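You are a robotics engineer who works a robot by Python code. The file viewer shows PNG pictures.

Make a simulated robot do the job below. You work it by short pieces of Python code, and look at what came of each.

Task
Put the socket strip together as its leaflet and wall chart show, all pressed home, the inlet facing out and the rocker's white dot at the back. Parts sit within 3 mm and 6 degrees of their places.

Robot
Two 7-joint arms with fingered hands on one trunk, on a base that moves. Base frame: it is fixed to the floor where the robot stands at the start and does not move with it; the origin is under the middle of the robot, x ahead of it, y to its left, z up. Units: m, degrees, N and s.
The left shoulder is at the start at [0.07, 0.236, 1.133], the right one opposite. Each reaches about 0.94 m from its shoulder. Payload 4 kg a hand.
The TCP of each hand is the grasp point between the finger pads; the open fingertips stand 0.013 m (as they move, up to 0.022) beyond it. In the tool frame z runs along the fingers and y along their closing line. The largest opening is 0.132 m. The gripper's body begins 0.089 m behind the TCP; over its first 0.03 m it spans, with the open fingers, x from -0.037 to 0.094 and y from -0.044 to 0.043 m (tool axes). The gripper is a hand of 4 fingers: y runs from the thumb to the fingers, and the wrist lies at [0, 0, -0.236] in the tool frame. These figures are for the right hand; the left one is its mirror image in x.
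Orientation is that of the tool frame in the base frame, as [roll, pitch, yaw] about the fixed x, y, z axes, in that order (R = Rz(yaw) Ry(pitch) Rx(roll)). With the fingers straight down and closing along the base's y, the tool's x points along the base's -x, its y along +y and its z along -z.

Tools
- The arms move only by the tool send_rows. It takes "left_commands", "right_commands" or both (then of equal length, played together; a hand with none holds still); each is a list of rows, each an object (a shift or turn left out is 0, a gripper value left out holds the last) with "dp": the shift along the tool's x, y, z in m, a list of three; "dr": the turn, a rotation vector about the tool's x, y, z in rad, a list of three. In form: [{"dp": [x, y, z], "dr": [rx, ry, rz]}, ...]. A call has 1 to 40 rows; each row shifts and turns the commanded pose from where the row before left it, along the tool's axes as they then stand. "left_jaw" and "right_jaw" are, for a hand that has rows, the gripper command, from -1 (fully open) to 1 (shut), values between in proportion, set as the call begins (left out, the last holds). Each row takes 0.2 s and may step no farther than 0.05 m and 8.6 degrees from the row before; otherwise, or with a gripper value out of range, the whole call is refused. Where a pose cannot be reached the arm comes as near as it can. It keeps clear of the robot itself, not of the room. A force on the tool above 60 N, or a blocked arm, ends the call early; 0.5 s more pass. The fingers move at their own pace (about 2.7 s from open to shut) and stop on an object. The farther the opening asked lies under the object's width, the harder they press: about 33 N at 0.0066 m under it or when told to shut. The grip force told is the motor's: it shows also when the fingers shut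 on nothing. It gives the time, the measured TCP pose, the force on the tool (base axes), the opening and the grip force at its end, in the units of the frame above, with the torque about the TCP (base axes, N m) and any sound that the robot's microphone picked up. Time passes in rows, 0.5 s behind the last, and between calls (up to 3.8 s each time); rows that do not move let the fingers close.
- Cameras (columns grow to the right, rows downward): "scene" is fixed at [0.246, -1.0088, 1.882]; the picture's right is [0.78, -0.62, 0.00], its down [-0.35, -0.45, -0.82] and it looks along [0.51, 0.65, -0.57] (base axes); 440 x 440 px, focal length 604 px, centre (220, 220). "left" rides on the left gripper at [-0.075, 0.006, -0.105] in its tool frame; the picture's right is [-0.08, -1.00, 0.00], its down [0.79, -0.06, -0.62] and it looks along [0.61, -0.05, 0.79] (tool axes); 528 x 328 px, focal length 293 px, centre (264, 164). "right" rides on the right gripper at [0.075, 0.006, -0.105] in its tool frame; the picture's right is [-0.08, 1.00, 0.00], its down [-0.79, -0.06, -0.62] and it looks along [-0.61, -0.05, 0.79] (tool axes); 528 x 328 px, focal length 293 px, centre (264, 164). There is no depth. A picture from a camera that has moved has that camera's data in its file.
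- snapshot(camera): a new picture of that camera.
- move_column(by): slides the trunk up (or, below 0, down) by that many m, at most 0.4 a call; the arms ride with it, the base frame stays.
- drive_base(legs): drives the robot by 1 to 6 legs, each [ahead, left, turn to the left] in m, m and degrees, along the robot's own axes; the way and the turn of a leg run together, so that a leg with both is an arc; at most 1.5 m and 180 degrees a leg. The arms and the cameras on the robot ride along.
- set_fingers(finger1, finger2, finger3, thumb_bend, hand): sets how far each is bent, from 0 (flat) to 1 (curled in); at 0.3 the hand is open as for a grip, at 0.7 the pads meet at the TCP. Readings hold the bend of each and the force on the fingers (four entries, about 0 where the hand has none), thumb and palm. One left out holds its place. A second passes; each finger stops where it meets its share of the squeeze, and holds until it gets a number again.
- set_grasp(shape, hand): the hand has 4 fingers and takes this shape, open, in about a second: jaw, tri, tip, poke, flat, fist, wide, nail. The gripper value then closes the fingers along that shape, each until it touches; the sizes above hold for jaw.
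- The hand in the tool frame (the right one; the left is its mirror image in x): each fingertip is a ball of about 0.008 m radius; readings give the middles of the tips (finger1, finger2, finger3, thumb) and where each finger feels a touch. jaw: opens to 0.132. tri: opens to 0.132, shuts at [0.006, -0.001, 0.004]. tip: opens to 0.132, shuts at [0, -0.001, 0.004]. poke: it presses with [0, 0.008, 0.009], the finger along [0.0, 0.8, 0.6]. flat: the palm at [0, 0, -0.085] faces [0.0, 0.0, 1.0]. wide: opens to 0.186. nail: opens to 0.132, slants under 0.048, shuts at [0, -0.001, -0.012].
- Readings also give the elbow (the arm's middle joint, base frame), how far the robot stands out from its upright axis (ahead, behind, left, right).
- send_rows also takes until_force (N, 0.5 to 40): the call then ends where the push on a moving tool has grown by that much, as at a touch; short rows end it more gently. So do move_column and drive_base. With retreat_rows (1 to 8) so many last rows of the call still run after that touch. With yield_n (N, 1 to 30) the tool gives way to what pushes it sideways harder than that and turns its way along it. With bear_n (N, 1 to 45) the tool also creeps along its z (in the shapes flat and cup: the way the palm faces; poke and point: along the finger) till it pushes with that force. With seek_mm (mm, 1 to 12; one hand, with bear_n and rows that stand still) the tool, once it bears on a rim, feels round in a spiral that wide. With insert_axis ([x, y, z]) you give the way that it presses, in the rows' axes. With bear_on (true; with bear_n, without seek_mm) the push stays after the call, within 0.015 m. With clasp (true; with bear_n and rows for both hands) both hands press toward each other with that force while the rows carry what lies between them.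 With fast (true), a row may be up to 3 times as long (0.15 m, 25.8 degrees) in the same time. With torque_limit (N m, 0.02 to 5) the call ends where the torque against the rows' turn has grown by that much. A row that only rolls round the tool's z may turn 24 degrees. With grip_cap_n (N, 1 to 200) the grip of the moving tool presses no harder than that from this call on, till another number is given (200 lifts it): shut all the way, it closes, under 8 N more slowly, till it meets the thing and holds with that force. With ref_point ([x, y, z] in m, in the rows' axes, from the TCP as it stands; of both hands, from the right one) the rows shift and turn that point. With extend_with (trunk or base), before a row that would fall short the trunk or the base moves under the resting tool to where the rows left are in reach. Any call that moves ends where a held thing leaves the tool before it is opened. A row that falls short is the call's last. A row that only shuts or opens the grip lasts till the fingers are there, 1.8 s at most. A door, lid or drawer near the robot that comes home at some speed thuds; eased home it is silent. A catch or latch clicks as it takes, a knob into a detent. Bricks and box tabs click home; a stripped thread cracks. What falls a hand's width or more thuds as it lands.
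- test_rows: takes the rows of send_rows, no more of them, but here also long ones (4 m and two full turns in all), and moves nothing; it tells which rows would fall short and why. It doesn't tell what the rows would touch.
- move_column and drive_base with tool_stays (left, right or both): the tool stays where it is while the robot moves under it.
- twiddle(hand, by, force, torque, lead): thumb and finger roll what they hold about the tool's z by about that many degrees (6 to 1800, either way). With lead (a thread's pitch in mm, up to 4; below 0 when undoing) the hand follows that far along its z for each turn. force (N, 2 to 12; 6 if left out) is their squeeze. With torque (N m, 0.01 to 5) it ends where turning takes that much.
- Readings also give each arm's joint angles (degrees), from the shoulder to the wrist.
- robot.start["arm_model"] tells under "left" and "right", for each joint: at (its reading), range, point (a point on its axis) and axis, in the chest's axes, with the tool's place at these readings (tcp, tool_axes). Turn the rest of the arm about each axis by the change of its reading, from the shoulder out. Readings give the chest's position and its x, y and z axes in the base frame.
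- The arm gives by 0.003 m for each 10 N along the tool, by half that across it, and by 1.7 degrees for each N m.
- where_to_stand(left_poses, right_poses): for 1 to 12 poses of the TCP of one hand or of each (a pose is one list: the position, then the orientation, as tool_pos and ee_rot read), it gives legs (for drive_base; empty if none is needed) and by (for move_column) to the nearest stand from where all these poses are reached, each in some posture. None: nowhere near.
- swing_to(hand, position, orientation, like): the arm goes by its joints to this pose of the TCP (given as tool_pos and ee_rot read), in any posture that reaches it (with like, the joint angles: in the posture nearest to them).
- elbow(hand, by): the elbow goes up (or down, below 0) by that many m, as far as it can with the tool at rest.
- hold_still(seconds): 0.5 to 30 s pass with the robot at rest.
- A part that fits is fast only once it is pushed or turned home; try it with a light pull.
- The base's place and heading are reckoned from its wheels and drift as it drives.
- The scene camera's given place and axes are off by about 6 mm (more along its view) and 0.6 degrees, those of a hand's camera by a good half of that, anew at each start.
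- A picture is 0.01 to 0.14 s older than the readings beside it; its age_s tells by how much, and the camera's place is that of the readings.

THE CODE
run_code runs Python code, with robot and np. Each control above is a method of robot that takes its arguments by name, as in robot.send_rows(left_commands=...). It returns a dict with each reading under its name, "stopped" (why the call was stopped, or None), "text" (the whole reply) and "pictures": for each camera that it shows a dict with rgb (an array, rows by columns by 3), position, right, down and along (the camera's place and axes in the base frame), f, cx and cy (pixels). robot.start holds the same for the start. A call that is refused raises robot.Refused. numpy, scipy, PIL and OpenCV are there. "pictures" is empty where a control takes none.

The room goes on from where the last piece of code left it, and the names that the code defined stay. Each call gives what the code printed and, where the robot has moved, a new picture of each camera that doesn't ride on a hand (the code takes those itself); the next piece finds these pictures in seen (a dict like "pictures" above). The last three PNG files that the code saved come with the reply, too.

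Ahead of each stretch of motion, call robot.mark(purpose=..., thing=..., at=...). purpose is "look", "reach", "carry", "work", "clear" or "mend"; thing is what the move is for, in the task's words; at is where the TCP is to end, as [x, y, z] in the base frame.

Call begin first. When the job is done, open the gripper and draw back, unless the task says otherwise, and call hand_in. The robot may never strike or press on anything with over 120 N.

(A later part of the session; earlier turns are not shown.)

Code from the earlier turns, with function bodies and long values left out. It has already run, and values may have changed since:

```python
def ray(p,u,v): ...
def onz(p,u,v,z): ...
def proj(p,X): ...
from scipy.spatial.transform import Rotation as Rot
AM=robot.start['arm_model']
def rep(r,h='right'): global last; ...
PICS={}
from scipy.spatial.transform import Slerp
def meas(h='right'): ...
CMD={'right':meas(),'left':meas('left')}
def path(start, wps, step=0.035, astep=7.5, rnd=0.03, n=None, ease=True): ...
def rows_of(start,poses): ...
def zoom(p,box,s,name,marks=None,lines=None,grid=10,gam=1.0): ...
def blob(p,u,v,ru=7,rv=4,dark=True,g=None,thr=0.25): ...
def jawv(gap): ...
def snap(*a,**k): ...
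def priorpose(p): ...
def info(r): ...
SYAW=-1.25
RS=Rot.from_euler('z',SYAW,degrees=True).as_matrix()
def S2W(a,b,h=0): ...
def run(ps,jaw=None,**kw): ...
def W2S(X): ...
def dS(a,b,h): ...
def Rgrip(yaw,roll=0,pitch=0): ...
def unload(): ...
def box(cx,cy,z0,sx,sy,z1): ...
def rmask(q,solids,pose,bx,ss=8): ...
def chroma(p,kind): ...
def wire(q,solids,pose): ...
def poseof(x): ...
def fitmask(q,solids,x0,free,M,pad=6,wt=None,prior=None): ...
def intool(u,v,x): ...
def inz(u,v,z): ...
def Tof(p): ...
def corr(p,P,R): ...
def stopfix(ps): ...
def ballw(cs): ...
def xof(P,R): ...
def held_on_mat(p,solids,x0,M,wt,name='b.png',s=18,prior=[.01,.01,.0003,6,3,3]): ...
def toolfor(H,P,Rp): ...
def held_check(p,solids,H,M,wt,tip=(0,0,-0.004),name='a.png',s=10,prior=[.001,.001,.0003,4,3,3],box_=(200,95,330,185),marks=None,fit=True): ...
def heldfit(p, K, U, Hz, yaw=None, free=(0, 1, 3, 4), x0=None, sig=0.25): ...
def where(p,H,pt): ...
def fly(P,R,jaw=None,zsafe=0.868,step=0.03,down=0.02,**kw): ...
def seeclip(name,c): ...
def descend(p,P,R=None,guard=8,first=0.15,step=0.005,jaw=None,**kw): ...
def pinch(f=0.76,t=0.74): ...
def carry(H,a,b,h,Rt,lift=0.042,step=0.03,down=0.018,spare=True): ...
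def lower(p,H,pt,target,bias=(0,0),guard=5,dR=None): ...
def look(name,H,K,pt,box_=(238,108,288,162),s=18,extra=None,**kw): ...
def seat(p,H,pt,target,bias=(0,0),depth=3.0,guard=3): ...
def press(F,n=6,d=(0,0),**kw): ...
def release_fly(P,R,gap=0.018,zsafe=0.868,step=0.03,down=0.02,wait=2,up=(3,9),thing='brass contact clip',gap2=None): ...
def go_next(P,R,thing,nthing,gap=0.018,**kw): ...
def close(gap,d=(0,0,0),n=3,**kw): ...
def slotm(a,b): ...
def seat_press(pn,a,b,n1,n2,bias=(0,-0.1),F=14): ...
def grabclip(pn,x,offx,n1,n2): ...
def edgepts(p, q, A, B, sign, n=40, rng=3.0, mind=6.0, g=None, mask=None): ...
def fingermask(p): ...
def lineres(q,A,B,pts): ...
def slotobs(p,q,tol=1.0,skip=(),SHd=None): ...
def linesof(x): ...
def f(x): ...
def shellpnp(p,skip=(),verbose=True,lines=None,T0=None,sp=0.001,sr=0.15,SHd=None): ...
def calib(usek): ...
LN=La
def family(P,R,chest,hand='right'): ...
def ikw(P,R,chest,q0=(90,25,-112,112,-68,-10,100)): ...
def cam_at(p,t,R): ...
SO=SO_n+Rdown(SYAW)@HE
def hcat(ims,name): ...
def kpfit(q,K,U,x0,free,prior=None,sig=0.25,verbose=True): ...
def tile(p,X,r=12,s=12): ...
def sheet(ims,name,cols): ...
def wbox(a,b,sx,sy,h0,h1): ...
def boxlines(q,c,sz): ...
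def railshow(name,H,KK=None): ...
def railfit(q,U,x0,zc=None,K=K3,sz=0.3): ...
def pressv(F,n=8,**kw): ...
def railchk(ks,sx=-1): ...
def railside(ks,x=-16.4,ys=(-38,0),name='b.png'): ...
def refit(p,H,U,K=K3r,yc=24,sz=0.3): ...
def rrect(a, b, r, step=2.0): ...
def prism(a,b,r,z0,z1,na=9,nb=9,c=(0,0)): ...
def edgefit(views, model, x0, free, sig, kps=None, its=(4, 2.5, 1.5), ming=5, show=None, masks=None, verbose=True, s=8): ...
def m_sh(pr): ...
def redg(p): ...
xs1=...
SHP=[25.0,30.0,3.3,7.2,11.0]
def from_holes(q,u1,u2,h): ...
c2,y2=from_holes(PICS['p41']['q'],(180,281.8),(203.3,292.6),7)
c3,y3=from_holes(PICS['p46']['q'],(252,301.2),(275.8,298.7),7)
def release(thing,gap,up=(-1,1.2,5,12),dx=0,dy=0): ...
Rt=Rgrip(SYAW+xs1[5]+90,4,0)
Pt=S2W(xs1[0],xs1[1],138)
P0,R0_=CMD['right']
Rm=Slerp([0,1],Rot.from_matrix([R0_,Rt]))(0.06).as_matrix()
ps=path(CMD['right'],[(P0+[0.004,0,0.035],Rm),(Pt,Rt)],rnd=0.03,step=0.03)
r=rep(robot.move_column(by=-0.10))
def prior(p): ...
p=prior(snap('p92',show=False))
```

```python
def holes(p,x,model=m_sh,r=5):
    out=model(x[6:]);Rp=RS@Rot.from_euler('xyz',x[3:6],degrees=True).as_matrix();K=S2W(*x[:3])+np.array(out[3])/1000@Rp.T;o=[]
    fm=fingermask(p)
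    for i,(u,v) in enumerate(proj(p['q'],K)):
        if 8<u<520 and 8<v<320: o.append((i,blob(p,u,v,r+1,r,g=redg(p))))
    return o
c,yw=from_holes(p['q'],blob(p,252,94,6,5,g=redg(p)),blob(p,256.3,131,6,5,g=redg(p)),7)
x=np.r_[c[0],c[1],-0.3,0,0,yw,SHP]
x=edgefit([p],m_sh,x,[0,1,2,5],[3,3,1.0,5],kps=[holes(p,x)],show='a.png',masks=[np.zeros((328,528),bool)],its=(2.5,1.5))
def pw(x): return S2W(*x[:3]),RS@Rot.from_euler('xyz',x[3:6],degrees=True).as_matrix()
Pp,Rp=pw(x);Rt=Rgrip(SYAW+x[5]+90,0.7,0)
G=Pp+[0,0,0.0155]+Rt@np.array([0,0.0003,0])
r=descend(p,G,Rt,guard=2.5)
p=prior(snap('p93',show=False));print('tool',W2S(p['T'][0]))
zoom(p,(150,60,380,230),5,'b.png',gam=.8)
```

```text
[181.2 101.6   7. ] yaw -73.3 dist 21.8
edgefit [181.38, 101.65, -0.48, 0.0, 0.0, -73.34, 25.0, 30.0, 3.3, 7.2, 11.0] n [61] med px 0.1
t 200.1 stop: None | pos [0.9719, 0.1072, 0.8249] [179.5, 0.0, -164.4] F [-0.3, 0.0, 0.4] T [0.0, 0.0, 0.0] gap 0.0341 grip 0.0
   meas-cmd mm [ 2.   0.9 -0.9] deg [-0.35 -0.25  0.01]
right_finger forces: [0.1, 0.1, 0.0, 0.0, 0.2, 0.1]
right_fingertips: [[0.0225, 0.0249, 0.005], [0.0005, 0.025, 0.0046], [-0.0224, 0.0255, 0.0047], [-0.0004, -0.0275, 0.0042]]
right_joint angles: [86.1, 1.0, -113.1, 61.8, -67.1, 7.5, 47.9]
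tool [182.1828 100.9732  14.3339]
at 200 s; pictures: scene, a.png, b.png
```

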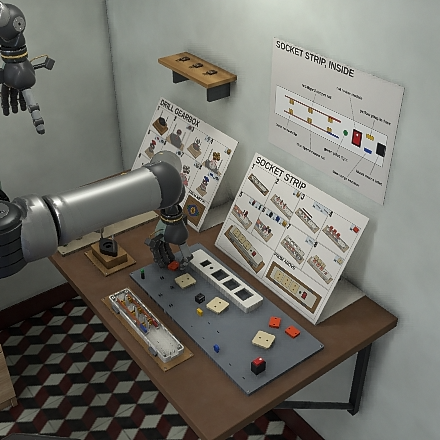

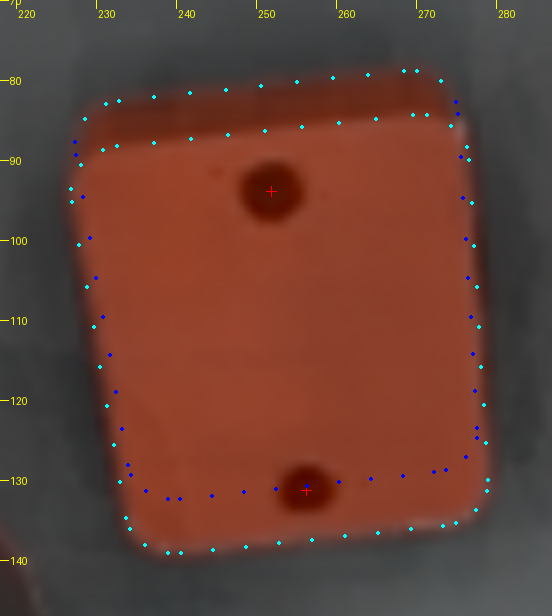

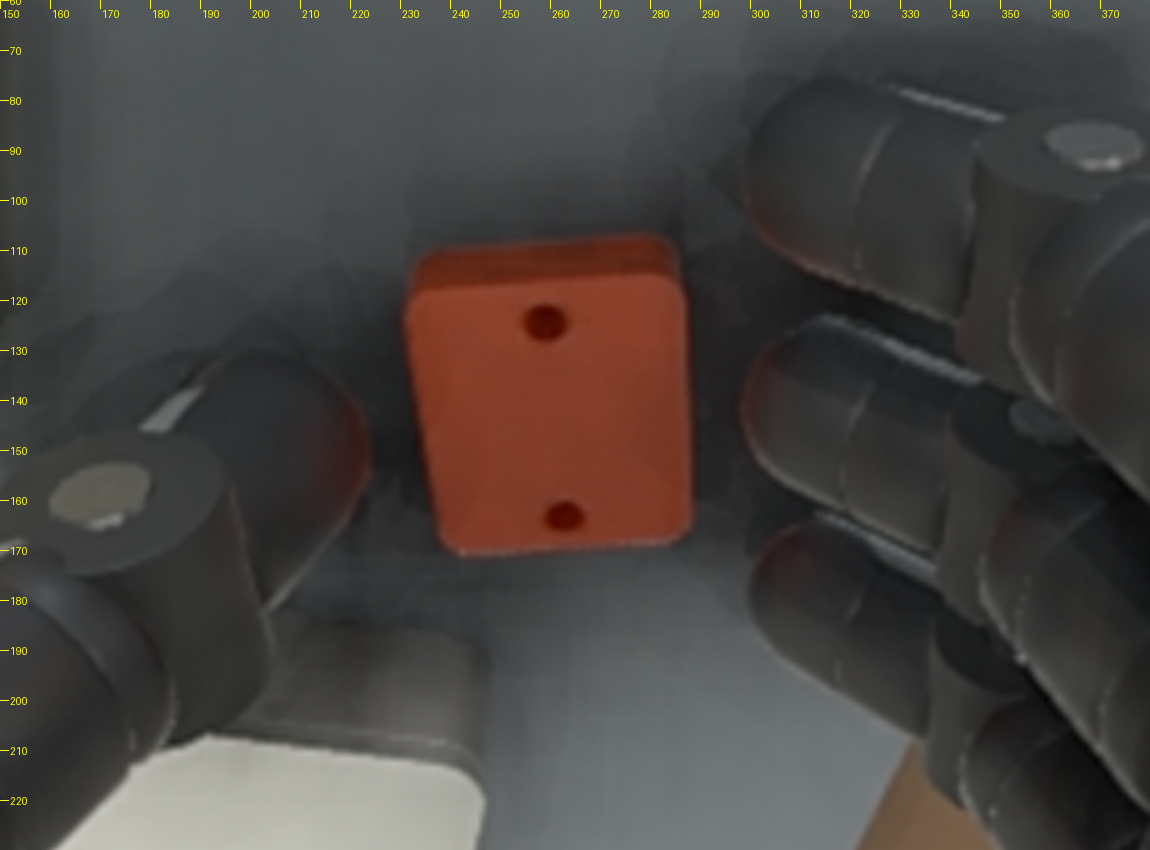

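```python
r=close(0.0195,d=(-0.5,0,-0.8),n=3)
p=prior(snap('p94',show=False));print('tool',W2S(p['T'][0]))
x=edgefit([p],m_sh,x,[0,1,2,3,4,5],[3,3,1.0,3,3,5],kps=[holes(p,x)],show='a.png',its=(2.5,1.5))
zoom(p,(150,60,380,230),5,'b.png',gam=.8)
```

```text
t 201.8 stop: None | pos [0.9699, 0.109, 0.8251] [179.4, 0.0, -164.4] F [-0.3, 0.0, 2.2] T [0.04, 0.01, 0.04] gap 0.0194 grip 2.0
   meas-cmd mm [0.5 2.7 0.1] deg [-0.25 -0.22  0.01]
right_mean force: [0.15, 0.02, 2.35]
right_finger forces: [0.0, 2.8, 0.2, 0.1, 2.4, 0.0]
right_fingertips: [[0.0225, 0.014, 0.0038], [0.0, 0.0202, 0.0059], [-0.0229, 0.0147, 0.0047], [0.0001, -0.0193, 0.003]]
right_touch: [-, [-0.0002, 0.0144, 0.0068], -, [0.0002, -0.0111, 0.0076]]
right_joint angles: [86.1, 0.9, -113.1, 61.8, -67.0, 7.5, 48.0]
[0.67, 0.63, 0.66, 0.64]
tool [180.5914 103.1778  14.517 ]
edgefit [181.02, 105.37, -0.38, 0.17, 0.47, -73.44, 25.0, 30.0, 3.3, 7.2, 11.0] n [5] med px 0.07
at 202 s; pictures: scene, a.png, b.png
```

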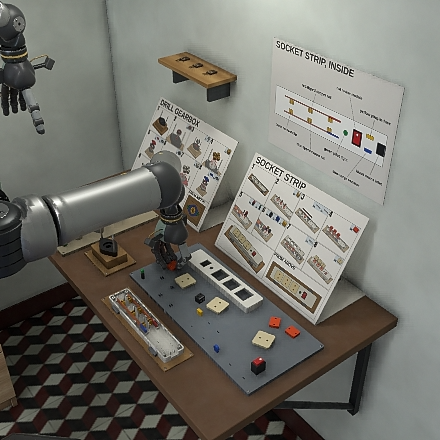

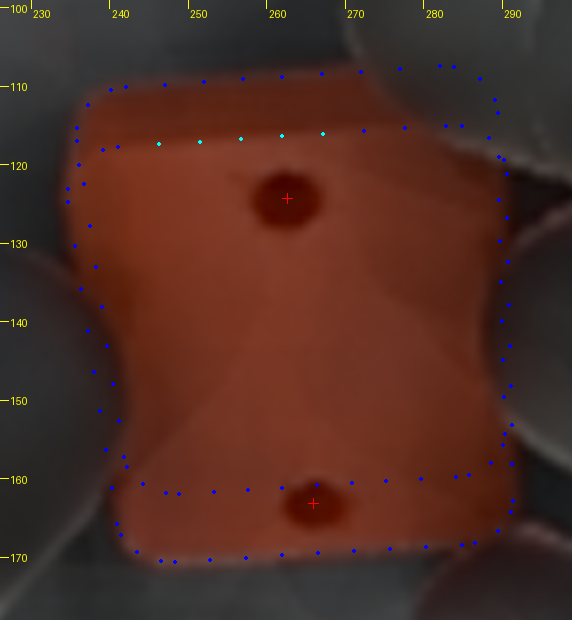

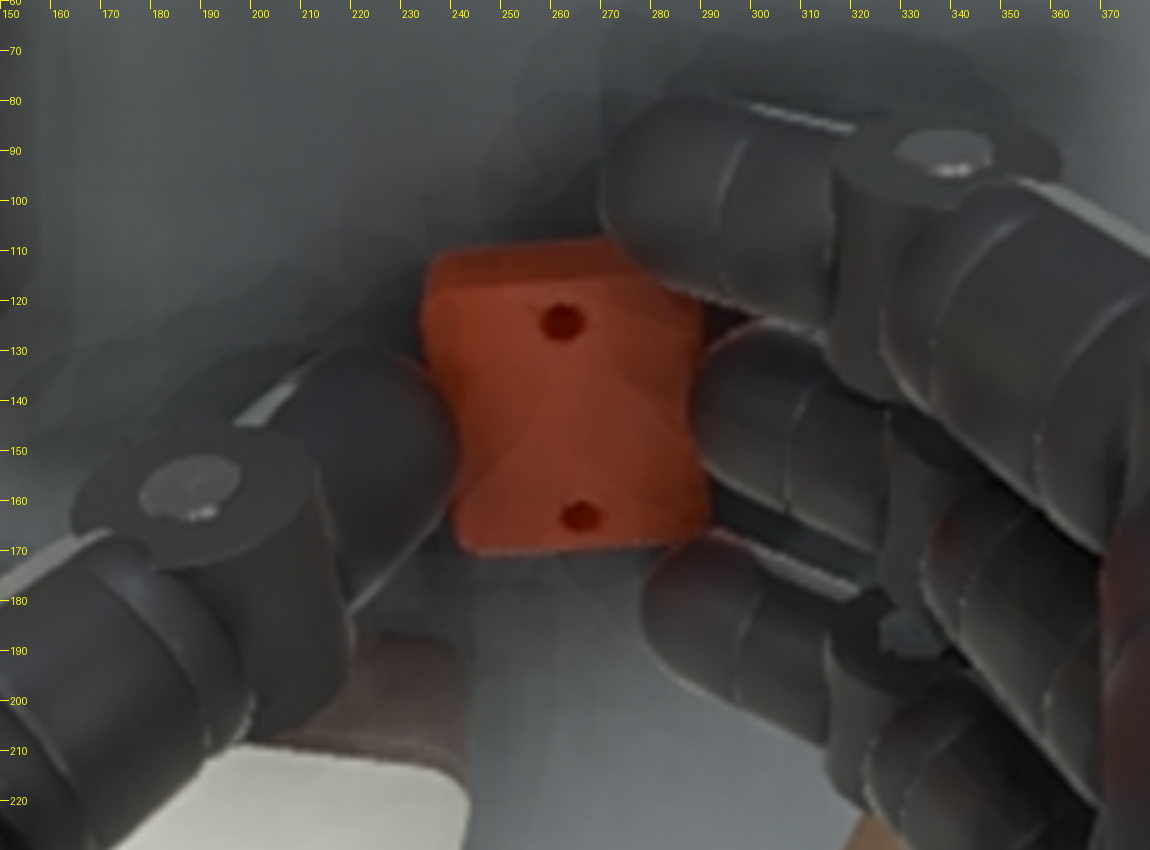

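```python
r=close(0.015,d=(0,0,-1.2),n=2)
P0,R0_=CMD['right']
robot.mark(purpose='carry',thing='orange shutter',at=[float(v) for v in S2W(0,50,30)])
r=run([(P0+[0,0,0.003],R0_),(P0+[0,0,0.008],R0_)]);info(r)
p=prior(snap('p95',show=False));print('tool',W2S(p['T'][0]))
x[2]=W2S(p['T'][0])[2]-14.5
def fmask2(p):
    a=p['f32'];m=((a[...,0]-a[...,2]<28)&(a.mean(2)<75)).astype(np.uint8);return m
x=edgefit([p],m_sh,x,[0,1,2,3,4,5],[3,3,2.0,5,5,5],kps=[holes(p,x)],show='a.png',its=(2.5,1.5),masks=[np.zeros((328,528),bool)])
zoom(p,(150,60,380,230),5,'b.png',gam=.8)
```

```text
t 202.7 stop: None | pos [0.9713, 0.1073, 0.8251] [179.7, 0.0, -164.4] F [0.1, -1.3, 8.3] T [-0.08, -0.01, 0.01] gap 0.0153 grip 8.8
   meas-cmd mm [1.9 1.  1.3] deg [-0.54 -0.3   0.01]
right_finger forces: [0.0, 6.4, 0.1, 0.1, 19.8, 0.1]
right_fingertips: [[0.0231, 0.0058, 0.002], [-0.0003, 0.0188, 0.005], [-0.0223, 0.0083, 0.0016], [-0.0001, -0.0103, -0.0001]]
right_touch: [-, [-0.0005, 0.0136, 0.0081], -, [-0.0001, -0.0108, 0.0107]]
right_joint angles: [86.1, 0.9, -113.1, 61.7, -67.2, 7.4, 48.0]
[0.72, 0.64, 0.71, 0.67]
t 203.6 stop: None | pos [0.9715, 0.1088, 0.8315] [179.5, -0.2, -164.5] F [-0.7, 0.4, 0.5] T [0.03, 0.02, 0.0] gap 0.0146 grip 0.0
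   meas-cmd mm [ 2.1  2.5 -0.3] deg [-0.4  -0.06 -0.09]
right_finger forces: [0.0, 0.0, 0.1, 0.1, 0.0, 0.0]
right_fingertips: [[0.0227, 0.0145, 0.0051], [-0.0006, 0.0136, 0.0048], [-0.0234, 0.0141, 0.0046], [0.0007, -0.0149, 0.0024]]
right_joint angles: [86.6, 1.3, -112.6, 62.8, -67.6, 7.4, 48.4]
tool [181.2449 102.2991  20.4074]
edgefit [183.87, 106.98, 1.79, 3.8, 3.99, -71.98, 25.0, 30.0, 3.3, 7.2, 11.0] n [18] med px 0.23
at 204 s; pictures: scene, a.png, b.png
```

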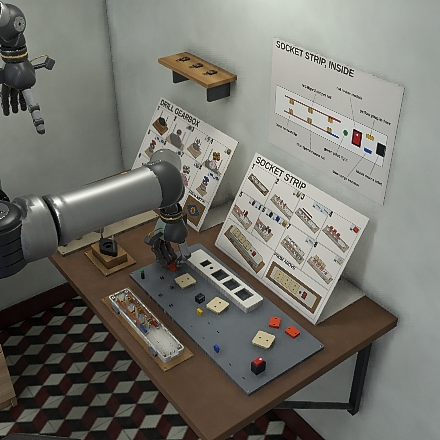

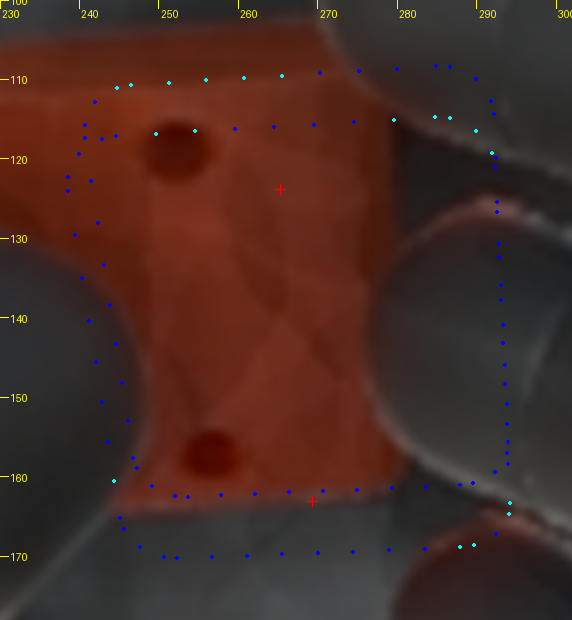

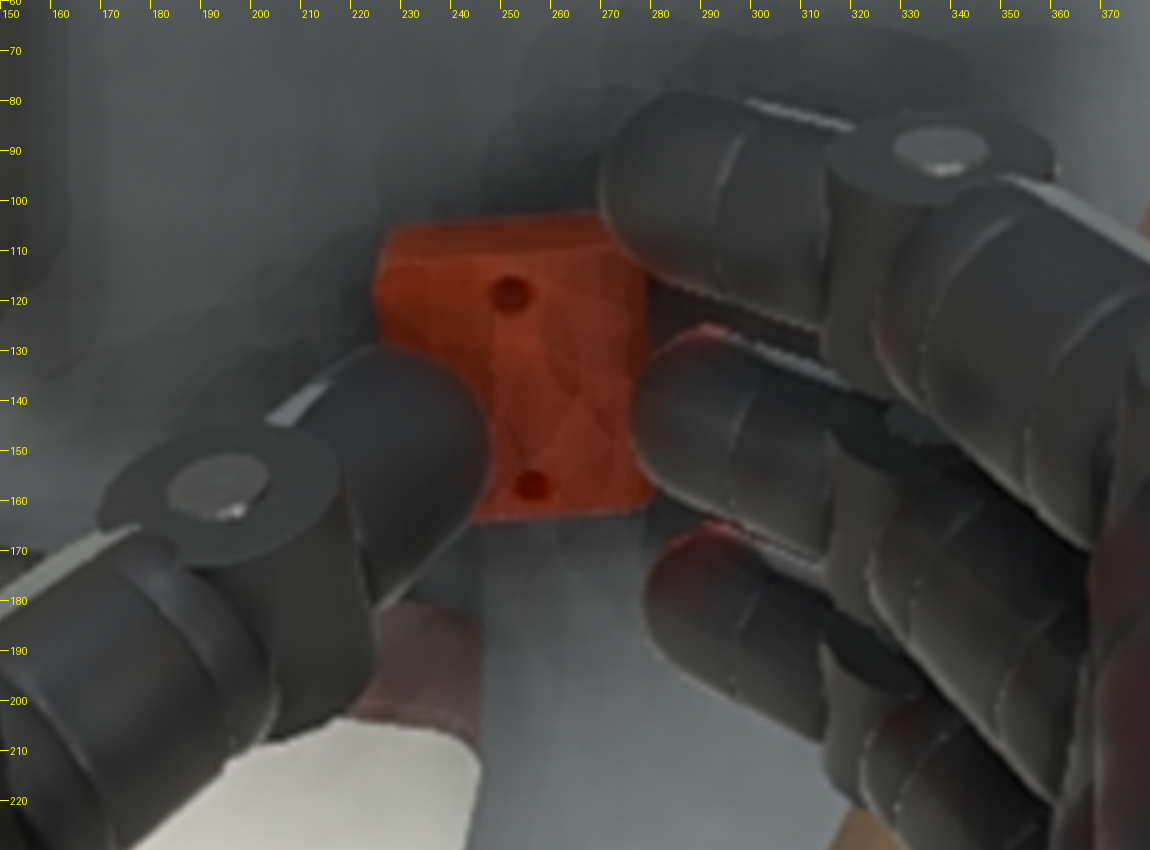

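```python
robot.mark(purpose='mend',thing='orange shutter',at=[float(v) for v in S2W(181,100,16)])
P0,R0_=CMD['right']
r=run([(P0+[0,0,0.008],R0_),(P0+[0,0,0.019],R0_),(P0+[0,0,0.024],R0_)]);
r=rep(robot.set_grasp(shape='nail',hand='right'));info(r);print(r['right_bend'])
p=prior(snap('p96',show=False));print('tool',W2S(p['T'][0]))
zoom(p,(0,0,528,328),2.5,'b.png',gam=.8,grid=20)
```

```text
t 204.3 stop: stopped in row 1 (right hand): the held thing left the tool; the commanded pose is now the measured one | pos [0.9713, 0.1084, 0.8307] [179.5, -0.2, -164.4] F [0.3, -0.8, -0.3] T [-0.02, -0.01, -0.04] gap 0.0155 grip 0.0
   meas-cmd mm [  1.9   2.1 -25.1] deg [-0.4  -0.06  0.01]
t 205.2 stop: None | pos [0.9714, 0.1084, 0.8305] [179.5, -0.2, -164.4] F [-0.4, 0.7, -0.2] T [-0.01, 0.01, -0.01] gap 0.1309 grip 0.0
right_finger forces: [0.0, 0.0, 0.0, 0.0, 0.0, 0.1]
right_fingertips: [[0.0231, 0.0987, -0.0092], [0.0004, 0.0724, 0.0067], [-0.0228, 0.095, -0.0061], [0.0009, -0.0727, 0.005]]
right_joint angles: [86.6, 1.3, -112.5, 62.6, -67.7, 7.5, 48.3]
[0.06, 0.31, 0.08, 0.31]
tool [181.3623 102.3987  20.0432]
at 205 s; pictures: scene, b.png
```

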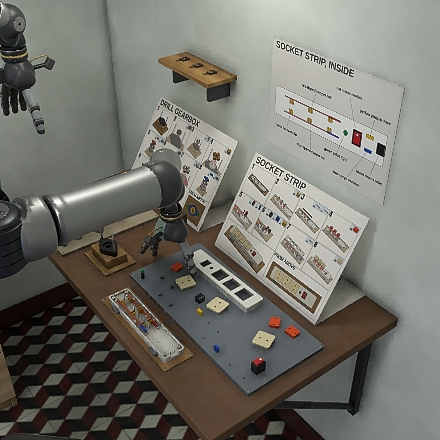

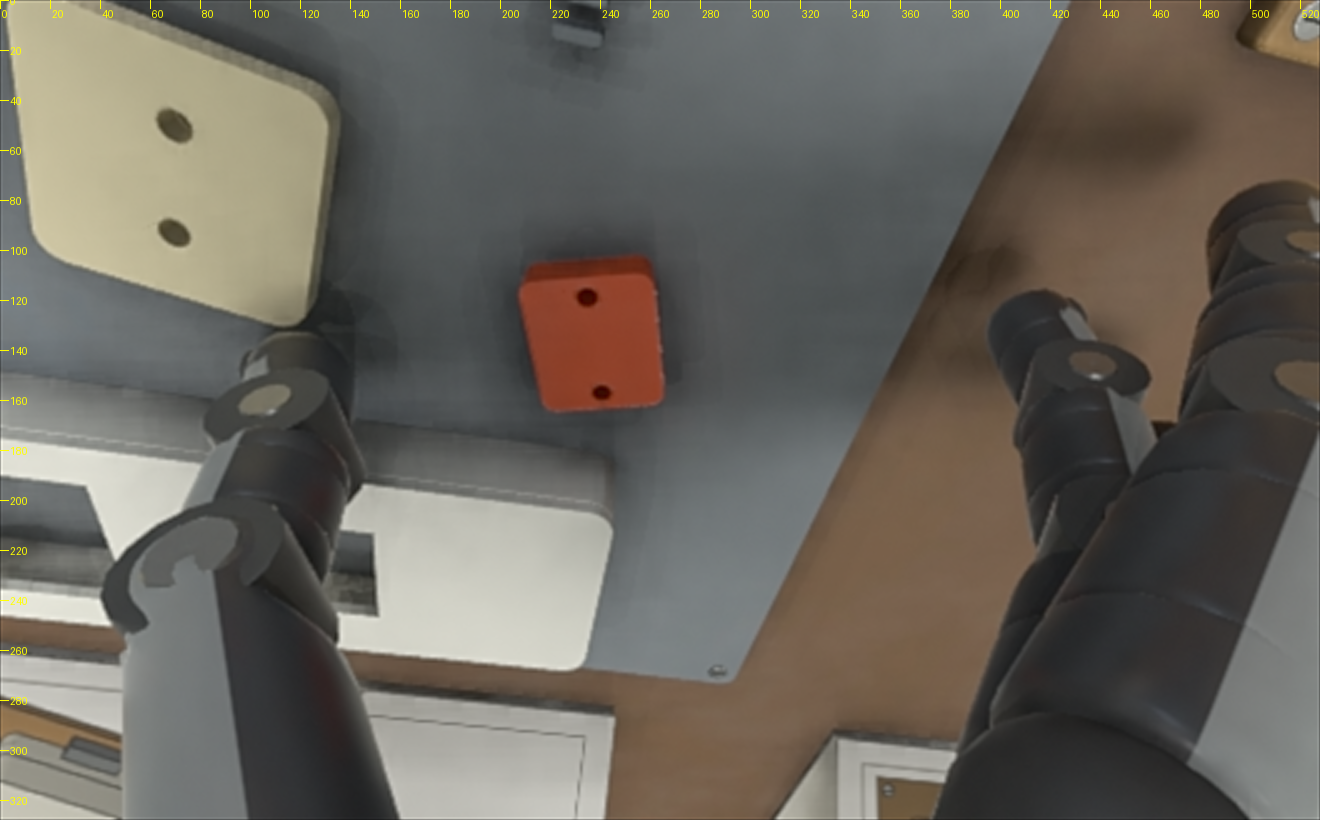

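```python
q=p['q']
for k,us in (('p92',[(91.2,39.5),(96.3,81.5)]),('p96',[(69.8,50),(69.6,93)])):
    pp=PICS[k];print(k,[W2S(onz(pp['q'],*blob(pp,u,v,10,9),SO[2]+.0097)).round(1) for u,v in us])
c,yw=from_holes(q,blob(p,235,118.7,6,5,g=redg(p)),blob(p,241,157,6,5,g=redg(p)),7)
x=np.r_[c[0],c[1],-0.3,0,0,yw,SHP];NOM=np.zeros((328,528),bool)
x=edgefit([p],m_sh,x,[0,1,2,5],[3,3,1.0,5],kps=[holes(p,x)],masks=[NOM],its=(2.5,1.5))
Pp,Rp=pw(x);Rt=Rgrip(SYAW+x[5]+90,0.5,0)
robot.mark(purpose='mend',thing='orange shutter',at=[float(v) for v in Pp+[0,0,0.01]])
P0,R0_=CMD['right']
r=run([(P0+[0,0,0.008],R0_),(P0+[0,0,0.015],R0_)]);assert not r['stopped']
T1=corr(p,Pp+[0,0,0.032],Rt)
ps=path(CMD['right'],[T1],n=8)+[T1]*2
r=run(ps,jaw=jawv(0.035));info(r);print(r['right_bend'])
p=prior(snap('p97',show=False));print('tool',W2S(p['T'][0]))
zoom(p,(0,0,528,328),2.5,'b.png',gam=.8,grid=20)
```

```text
p92 [array([157.6,  26.7,   9.7]), array([176.5,  26.3,   9.7])]
p96 [array([156.4,  21.8,   9.7]), array([175.2,  18.6,   9.7])]
[184.6  92.1   7. ] yaw -73.3 dist 21.9
edgefit [184.28, 92.09, 0.4, 0.0, 0.0, -73.18, 25.0, 30.0, 3.3, 7.2, 11.0] n [62] med px 0.11
t 206.0 stop: None | pos [0.9711, 0.1084, 0.846] [179.5, -0.1, -164.5] F [0.3, -0.5, -0.3] T [0.0, 0.0, 0.0] gap 0.1308 grip 0.1
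   meas-cmd mm [-0.2  0.   0.3] deg [ 0.03 -0.1  -0.1 ]
t 210.2 stop: None | pos [0.9723, 0.0979, 0.8418] [179.5, -0.2, -164.5] F [-0.6, -0.4, 0.1] T [-0.03, -0.02, 0.02] gap 0.0354 grip 0.1
   meas-cmd mm [-1.7 -0.1 -1.3] deg [-0.02  0.16 -0.  ]
right_mean force: [0.18, -0.44, 0.37]
right_finger forces: [0.1, 0.0, 0.0, 0.0, 0.0, 0.0]
right_fingertips: [[0.0216, 0.1025, -0.0117], [0.0002, 0.0261, -0.0121], [-0.0226, 0.1037, -0.0131], [0.0002, -0.0266, -0.0127]]
right_joint angles: [87.8, 3.2, -111.7, 64.7, -68.6, 7.5, 48.1]
[0.01, 0.64, 0.01, 0.46]
tool [183.4406  92.2775  31.8006]
at 210 s; pictures: scene, b.png
```

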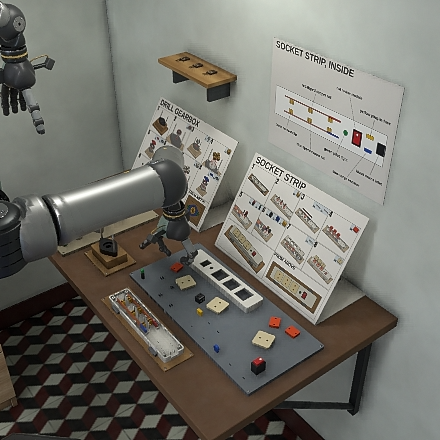

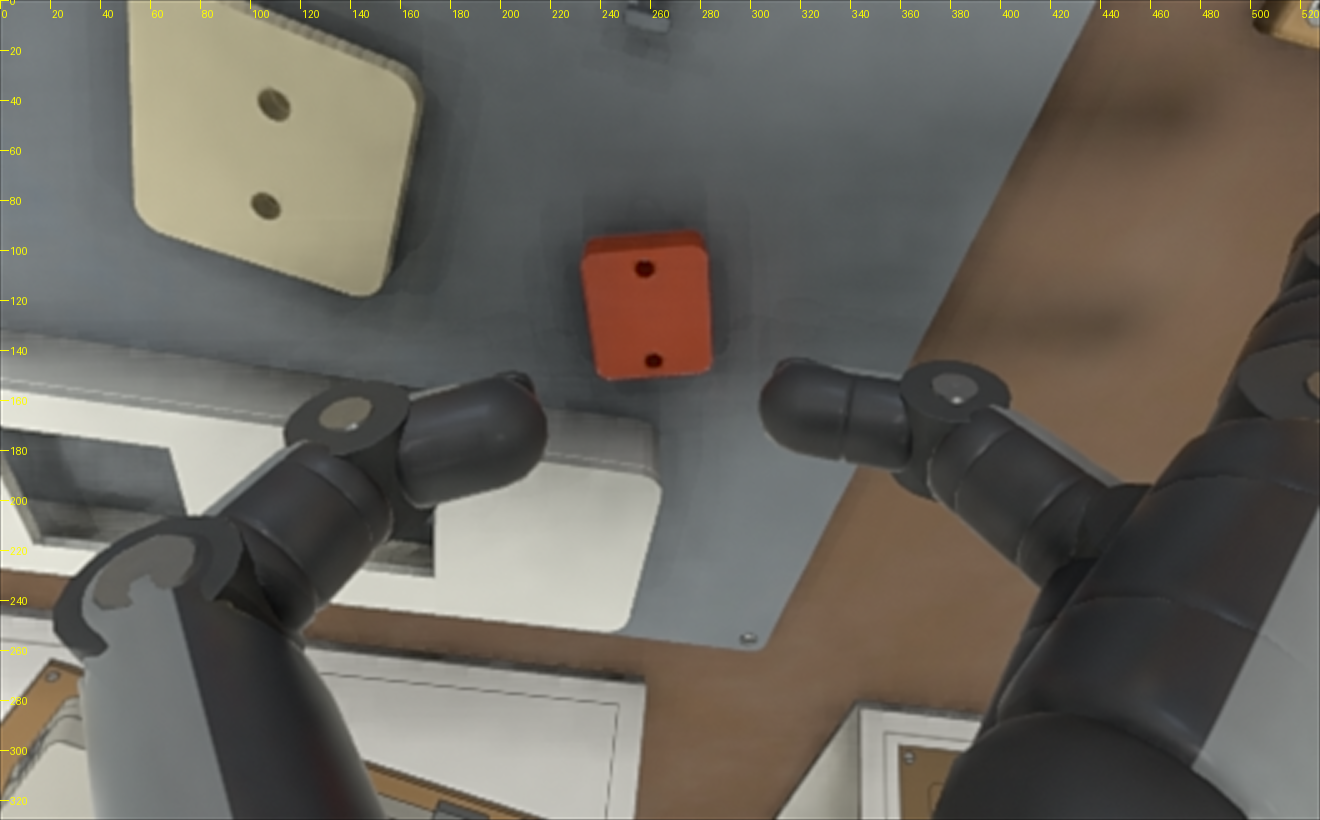

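```python
t,R=p['T'];q=p['q']
def intool(X): return (R.T@(X-t)*1000).round(1)
for u,v in [(150,117),(156,108),(166,40),(140,118),(100,106)]: print('fp1',intool(onz(q,u,v,SO[2]+.0097)))
def onplane_x(u,v,xt):
    o,d=ray(q,u,v);o=R.T@(o-t);d=R.T@d;return ((o+d*(xt/1000-o[0])/d[0])*1000).round(1)
print('thumb DIP',onplane_x(138,165,11),'edge',onplane_x(135,152,11),onplane_x(162,165,11),'PIP',onplane_x(57,230,13))
print('finger DIP',onplane_x(382,155,9),onplane_x(382,144,9),onplane_x(360,155,9))
print('thumb nail',[onplane_x(u,v,3) for u,v in[(205,149),(213,153)]],'finger nail',[onplane_x(u,v,3) for u,v in[(318,143),(311,146)]])
hcat([zoom(p,(110,130,230,215),6,None,gam=.6),zoom(p,(295,125,415,210),6,None,gam=.6)],'a.png')
```

```text
fp1 [ 10.4 -53.8  21.6]
fp1 [ 15.  -49.4  21.7]
fp1 [ 45.2 -35.8  21.8]
fp1 [ 10.3 -58.9  21.6]
fp1 [ 18.2 -75.8  21.4]
thumb DIP [ 11.  -45.7 -18.3] edge [ 11.  -50.2  -9.3] [ 11.  -36.1 -19.3] PIP [ 13.  -58.1 -50.6]
finger DIP [  9.   46.2 -18.9] [  9.   48.4 -11.9] [  9.   38.4 -18.1]
thumb nail [array([  3. , -24.6,   1.4]), array([  3. , -20.5,  -2.1])] finger nail [array([ 3. , 25.7,  0.4]), array([ 3. , 22.4, -1.6])]
at 210 s; pictures: a.png
```

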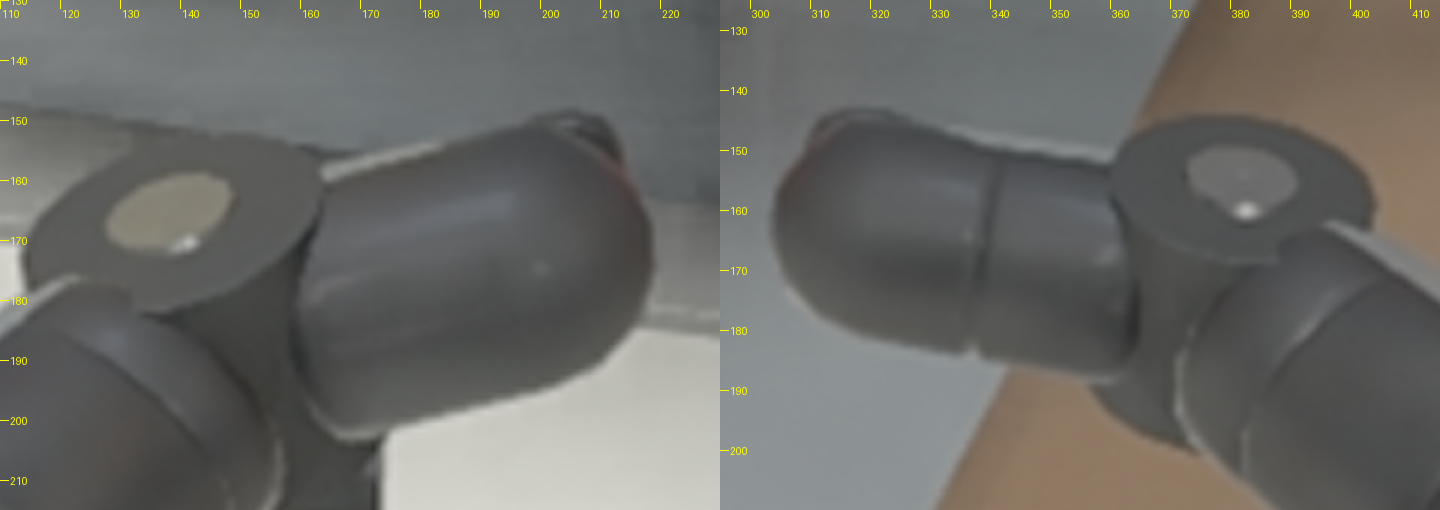

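```python
x=edgefit([p],m_sh,x,[0,1,2,5],[3,3,1.0,5],kps=[holes(p,x)],masks=[NOM],its=(2.5,1.5))
Pp,Rp=pw(x);Rt=Rgrip(SYAW+x[5]+90,0.3,0)
r=descend(p,Pp+[0,0,-0.003]+Rt@np.array([0,0.001,0]),Rt,guard=3)
p=prior(snap('p98',show=False));print('tool',W2S(p['T'][0]))
x=edgefit([p],m_sh,x,[0,1,2,5],[3,3,2.0,5],kps=[holes(p,x)],masks=[NOM],its=(2.5,1.5))
t,R=p['T'];print('part in tool',(R.T@(pw(x)[0]-t)*1000).round(2))
zoom(p,(60,60,460,260),3.5,'b.png',gam=.7)
```

```text
edgefit [184.29, 92.22, 0.46, 0.0, 0.0, -73.28, 25.0, 30.0, 3.3, 7.2, 11.0] n [61] med px 0.1
t 212.2 stop: None | pos [0.9726, 0.0991, 0.8098] [179.8, 0.2, -164.5] F [0.0, 1.2, -0.4] T [0.0, -0.02, 0.02] gap 0.0354 grip 0.0
   meas-cmd mm [-2.   0.2  1.1] deg [ 0.   -0.16  0.08]
right_finger forces: [0.1, 0.1, 0.0, 0.1, 0.1, 0.0]
right_fingertips: [[0.0216, 0.1025, -0.0117], [0.0002, 0.0261, -0.0121], [-0.0226, 0.1037, -0.0131], [0.0002, -0.0266, -0.0127]]
right_joint angles: [84.4, 1.5, -113.4, 60.9, -66.2, 6.1, 46.7]
tool [183.0809  93.0684  -1.0549]
edgefit [183.45, 92.41, 0.23, 0.0, 0.0, -73.35, 25.0, 30.0, 3.3, 7.2, 11.0] n [62] med px 0.13
part in tool [-0.17 -0.73 -1.29]
at 212 s; pictures: scene, b.png
```

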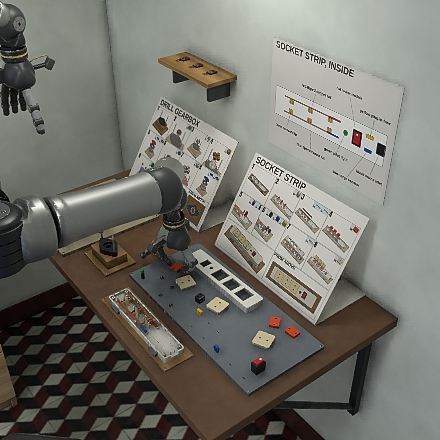

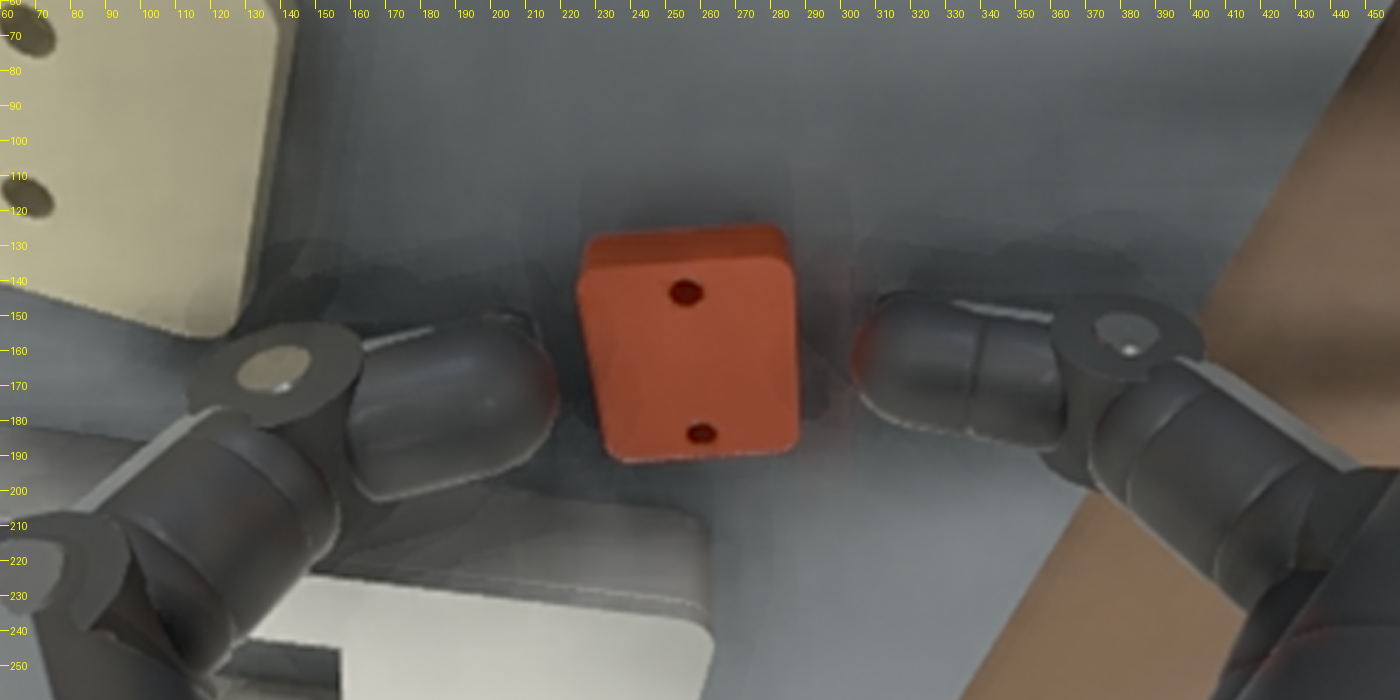

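```python
r=press(3,2)
P0,R0_=CMD['right']
r=run([(P0,R0_)]*5,jaw=1,grip_cap_n=5,bear_n=3);info(r);print(r['right_bend']);stopfix([(P0,R0_)]);unload()
p=prior(snap('p99',show=False));print('tool',W2S(p['T'][0]))
x=edgefit([p],m_sh,x,[0,1,2,3,4,5],[3,3,2.0,3,3,5],kps=[holes(p,x)],masks=[NOM],its=(2.5,1.5))
t,R=p['T'];print('part in tool',(R.T@(pw(x)[0]-t)*1000).round(2))
zoom(p,(60,60,460,260),3.5,'b.png',gam=.7)
```

```text
t 212.9 stop: None | pos [0.9738, 0.0981, 0.8075] [179.8, 0.2, -164.4] F [0.4, -0.1, 0.2] T [-0.02, -0.01, 0.02] gap 0.0354 grip 0.0
   meas-cmd mm [-0.8 -0.8 -1.2] deg [ 0.   -0.16  0.18]
right_mean force: [0.21, -0.05, 0.18]
right_finger forces: [0.1, 0.0, 0.0, 0.0, 0.0, 0.0]
right_fingertips: [[0.0216, 0.1025, -0.0117], [0.0002, 0.0261, -0.0121], [-0.0226, 0.1037, -0.0131], [0.0002, -0.0266, -0.0127]]
right_joint angles: [84.2, 1.4, -113.5, 60.6, -66.1, 6.1, 46.5]
t 215.7 stop: None | pos [0.9727, 0.0995, 0.8063] [179.6, 0.3, -164.4] F [0.3, -0.5, 3.1] T [0.15, -0.01, -0.02] gap 0.0214 grip 4.8
   meas-cmd mm [-1.9  0.6 -1.1] deg [ 0.22 -0.21  0.18]
right_mean force: [0.4, 0.0, 3.27]
right_finger forces: [0.4, 3.7, 1.3, 0.1, 4.8, 0.1]
right_fingertips: [[0.0229, 0.0867, -0.0001], [-0.0007, 0.0169, -0.0111], [-0.023, 0.086, -0.0002], [-0.0011, -0.0224, -0.0137]]
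right_touch: [[0.0231, 0.0867, 0.0072], [0.0003, 0.0111, -0.0114], [-0.0231, 0.0844, 0.007], [-0.0005, -0.0148, -0.0103]]
right_joint angles: [84.1, 1.5, -113.4, 60.6, -65.8, 6.1, 46.4]
[0.17, 0.71, 0.2, 0.51]
tool [183.165   94.0945  -4.0897]
edgefit [183.92, 93.1, -0.11, 0.9, -0.19, -73.27, 25.0, 30.0, 3.3, 7.2, 11.0] n [57] med px 0.14
part in tool [-0.45 -1.14 -3.99]
at 216 s; pictures: scene, b.png
```

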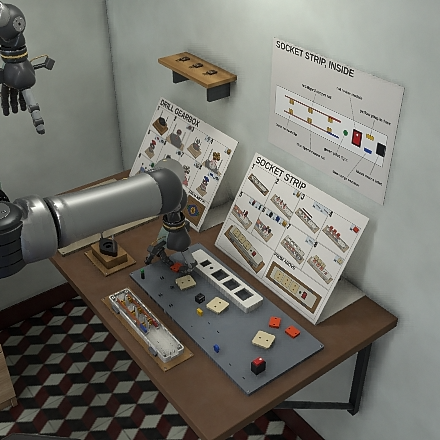

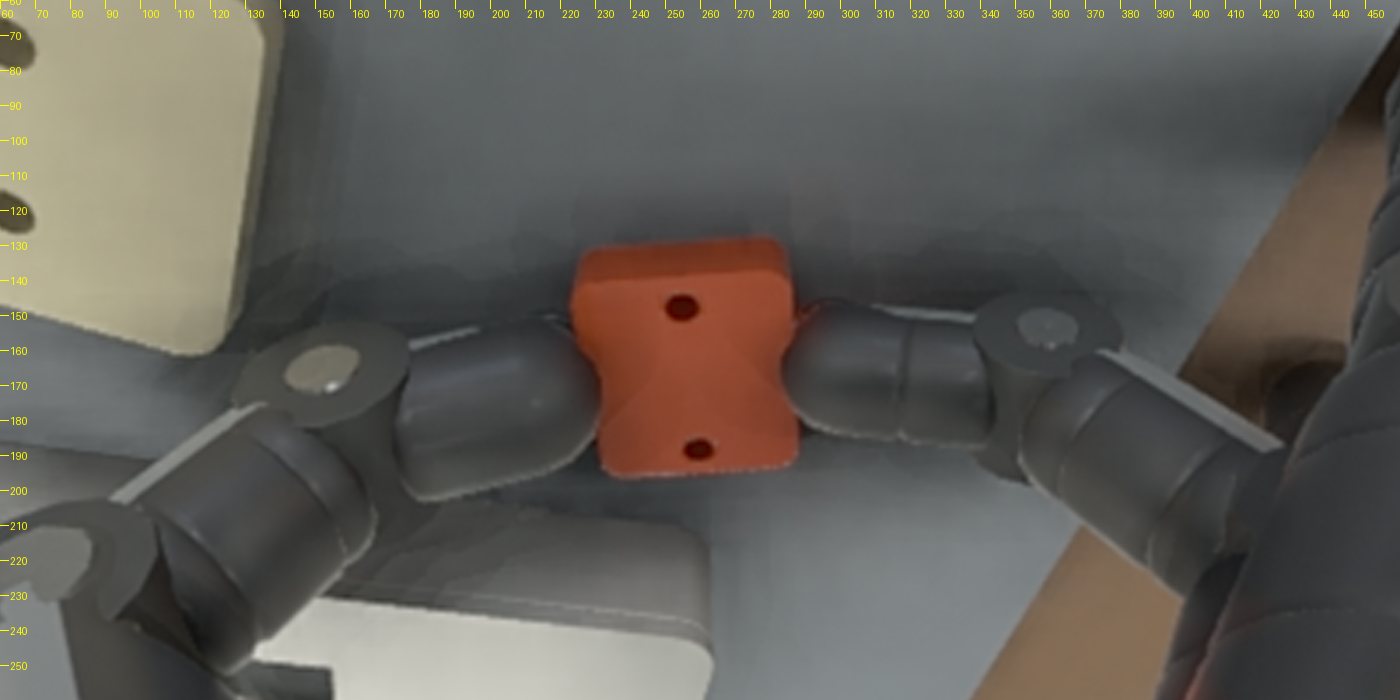

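```python
def setH(p,x):
    t,R=p['T'];P_,R_=pw(x);return (R.T@(P_-t),R.T@R_)
def xnow(p,H,params):
    t,R=p['T'];P_=t+R@H[0];R_=R@H[1];return np.r_[W2S(P_),Rot.from_matrix(RS.T@R_).as_euler('xyz',degrees=True),params]
def Rs(yaw=0,rx=0,ry=0): return RS@Rot.from_euler('xyz',[rx,ry,yaw],degrees=True).as_matrix()
def carry2(H,a,b,h,Rpart,thing,lift=0.046,over=0.018,step=0.028,first=(0.003,0.010,0.018),astep=7.5,hfinal=None):
    Pt,Rt=toolfor(H,S2W(a,b,h),Rpart);P0,R0_=CMD['right']
    robot.mark(purpose='carry',thing=thing,at=[float(v) for v in Pt-[0,0,(h-(hfinal if hfinal is not None else h))/1000]])
    zs=max(P0[2]+lift,Pt[2]+over)
    ps=[(P0+[0,0,z],R0_) for z in first]
    ps+=path(ps[-1],[((P0[0],P0[1],zs),R0_),((Pt[0],Pt[1],zs),Rt),(Pt,Rt)],step=step,rnd=0.018,astep=astep);ps+=[ps[-1]]
    tr=robot.test_rows(right_commands=rows_of(CMD['right'],ps))['text']
    assert 'every row is in reach' in tr,tr
    r=run(ps);info(r);return r
H=setH(p,x)
r=carry2(H,0,50,28,Rs(0),'orange shutter',hfinal=13)
p=snap('p100',show=False);q=shellpnp(p);print('tool',W2S(p['T'][0]))
x=xnow(p,H,SHP);print(x[:6].round(2))
zoom(p,(100,0,420,300),3.5,'b.png',gam=.7,marks=[proj(q,S2W(0,b+s,21)) for b in(-50,0,50) for s in(-11,11)])
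```

```text
t 219.6 stop: None | pos [0.7853, 0.0583, 0.836] [179.4, -0.3, -91.2] F [0.6, 0.0, -0.1] T [0.0, 0.01, 0.0] gap 0.0207 grip 5.2
   meas-cmd mm [-2.2 -1.   1.2] deg [ 0.31  0.03 -0.03]
right_finger forces: [0.0, 3.5, 0.0, 0.1, 3.6, 0.0]
right_fingertips: [[0.0229, 0.0867, -0.0001], [-0.0007, 0.0169, -0.0111], [-0.023, 0.0834, 0.0019], [-0.0011, -0.0224, -0.0137]]
right_touch: [-, [0.0004, 0.0108, -0.0117], -, [0.0004, -0.0139, -0.0115]]
right_joint angles: [94.2, 14.7, -119.1, 112.5, -62.6, -6.1, 6.7]
loc: slots [] edges {'backOut': 10, 'backIn': 6, 'matTop': 12, 'endOutL': 8, 'endInL': 8} med res 0.23 corr [ 1.99  0.47 -0.81 -0.01  0.2   0.24]
tool [-1.716  48.9169 24.337 ]
[-0.52 49.4  28.31  0.31  0.25  0.24]
at 220 s; pictures: scene, b.png
```

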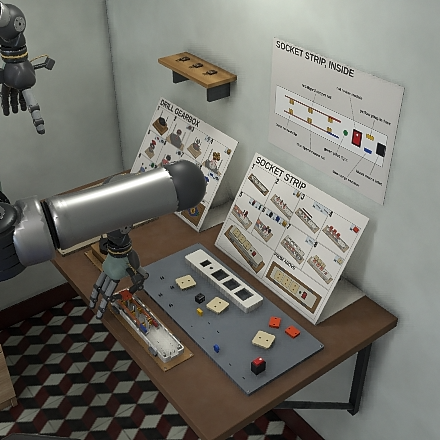

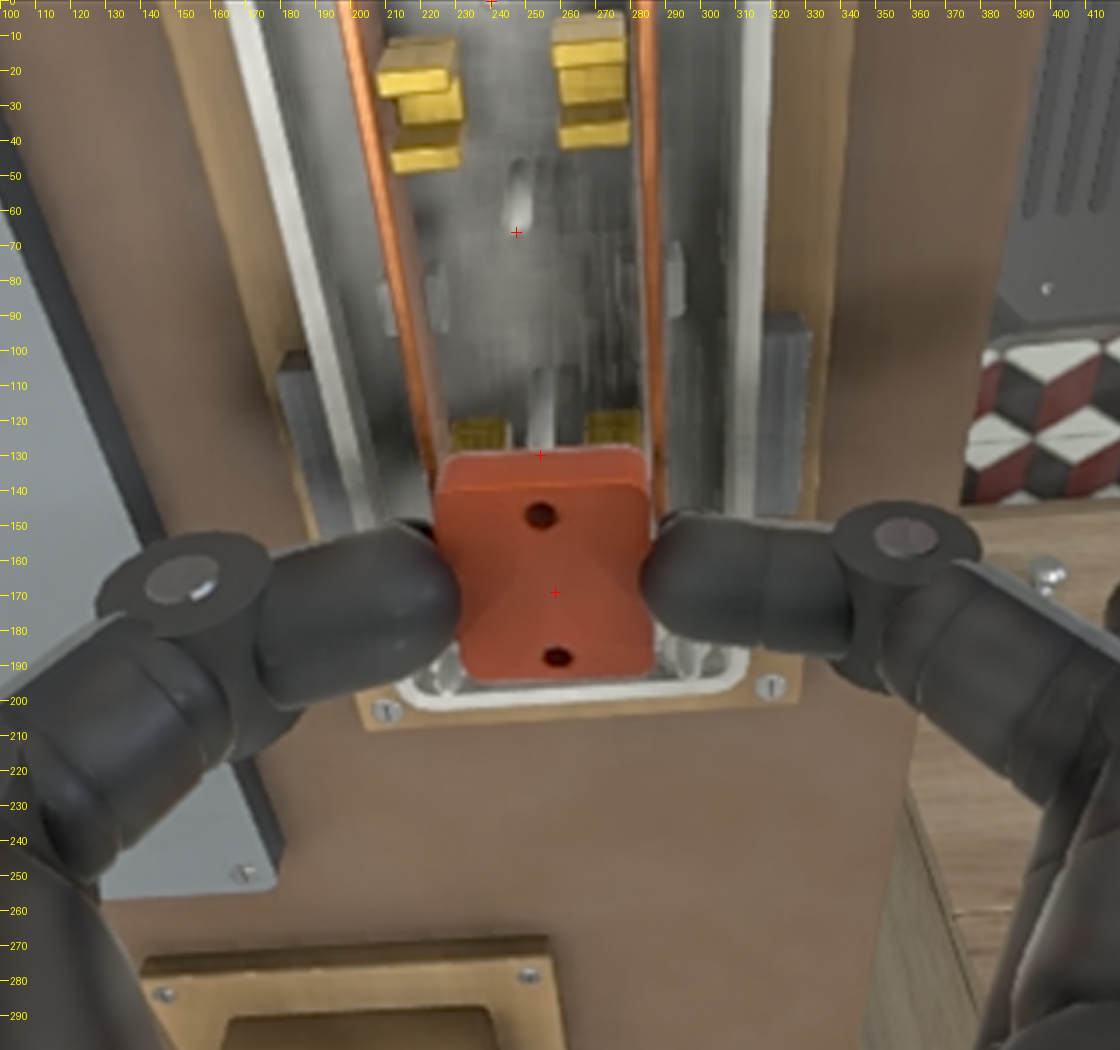

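```python
def postlines(q,b,h=21):
    th=np.linspace(0,2*np.pi,17)
    return [[proj(q,S2W(1.25*np.cos(a),b+1.25*np.sin(a),z)) for a in th] for z in(0,h-1.25)]
L=postlines(q,11)+postlines(q,39)
for sx in(-1,1): L+=boxlines(q,(sx*9.5,0,0),(8,11,12.4))
for k,(a,b,s_) in LN.items(): L.append([proj(q,S2W(*(a+(b-a)*t))) for t in np.linspace(0.6 if k[:3]!='end' else 0,1,10)])
zoom(p,(160,0,330,140),8,'a.png',gam=.8,lines=L)
ims=[]
for k,b in (('p70',-61),('p75',-39),('p86',61),('p86',39),('p100',11)):
    pp=PICS[k];u,v=proj(pp['q'],S2W(0,b,10));ims.append(zoom(pp,(int(u)-12,int(v)-20,int(u)+12,int(v)+20),13,None,gam=1,lines=postlines(pp['q'],b),grid=0))
hcat(ims,'b.png')
x=edgefit([p],m_sh,x,[0,1,2,3,4,5],[3,3,0.5,4,3,5],kps=[holes(p,x)],masks=[NOM],its=(2.5,1.5),show='c.png')
```

```text
edgefit [-0.83, 49.86, 28.17, 1.47, 3.26, 0.21, 25.0, 30.0, 3.3, 7.2, 11.0] n [57] med px 0.41
at 220 s; pictures: a.png, b.png, c.png
```

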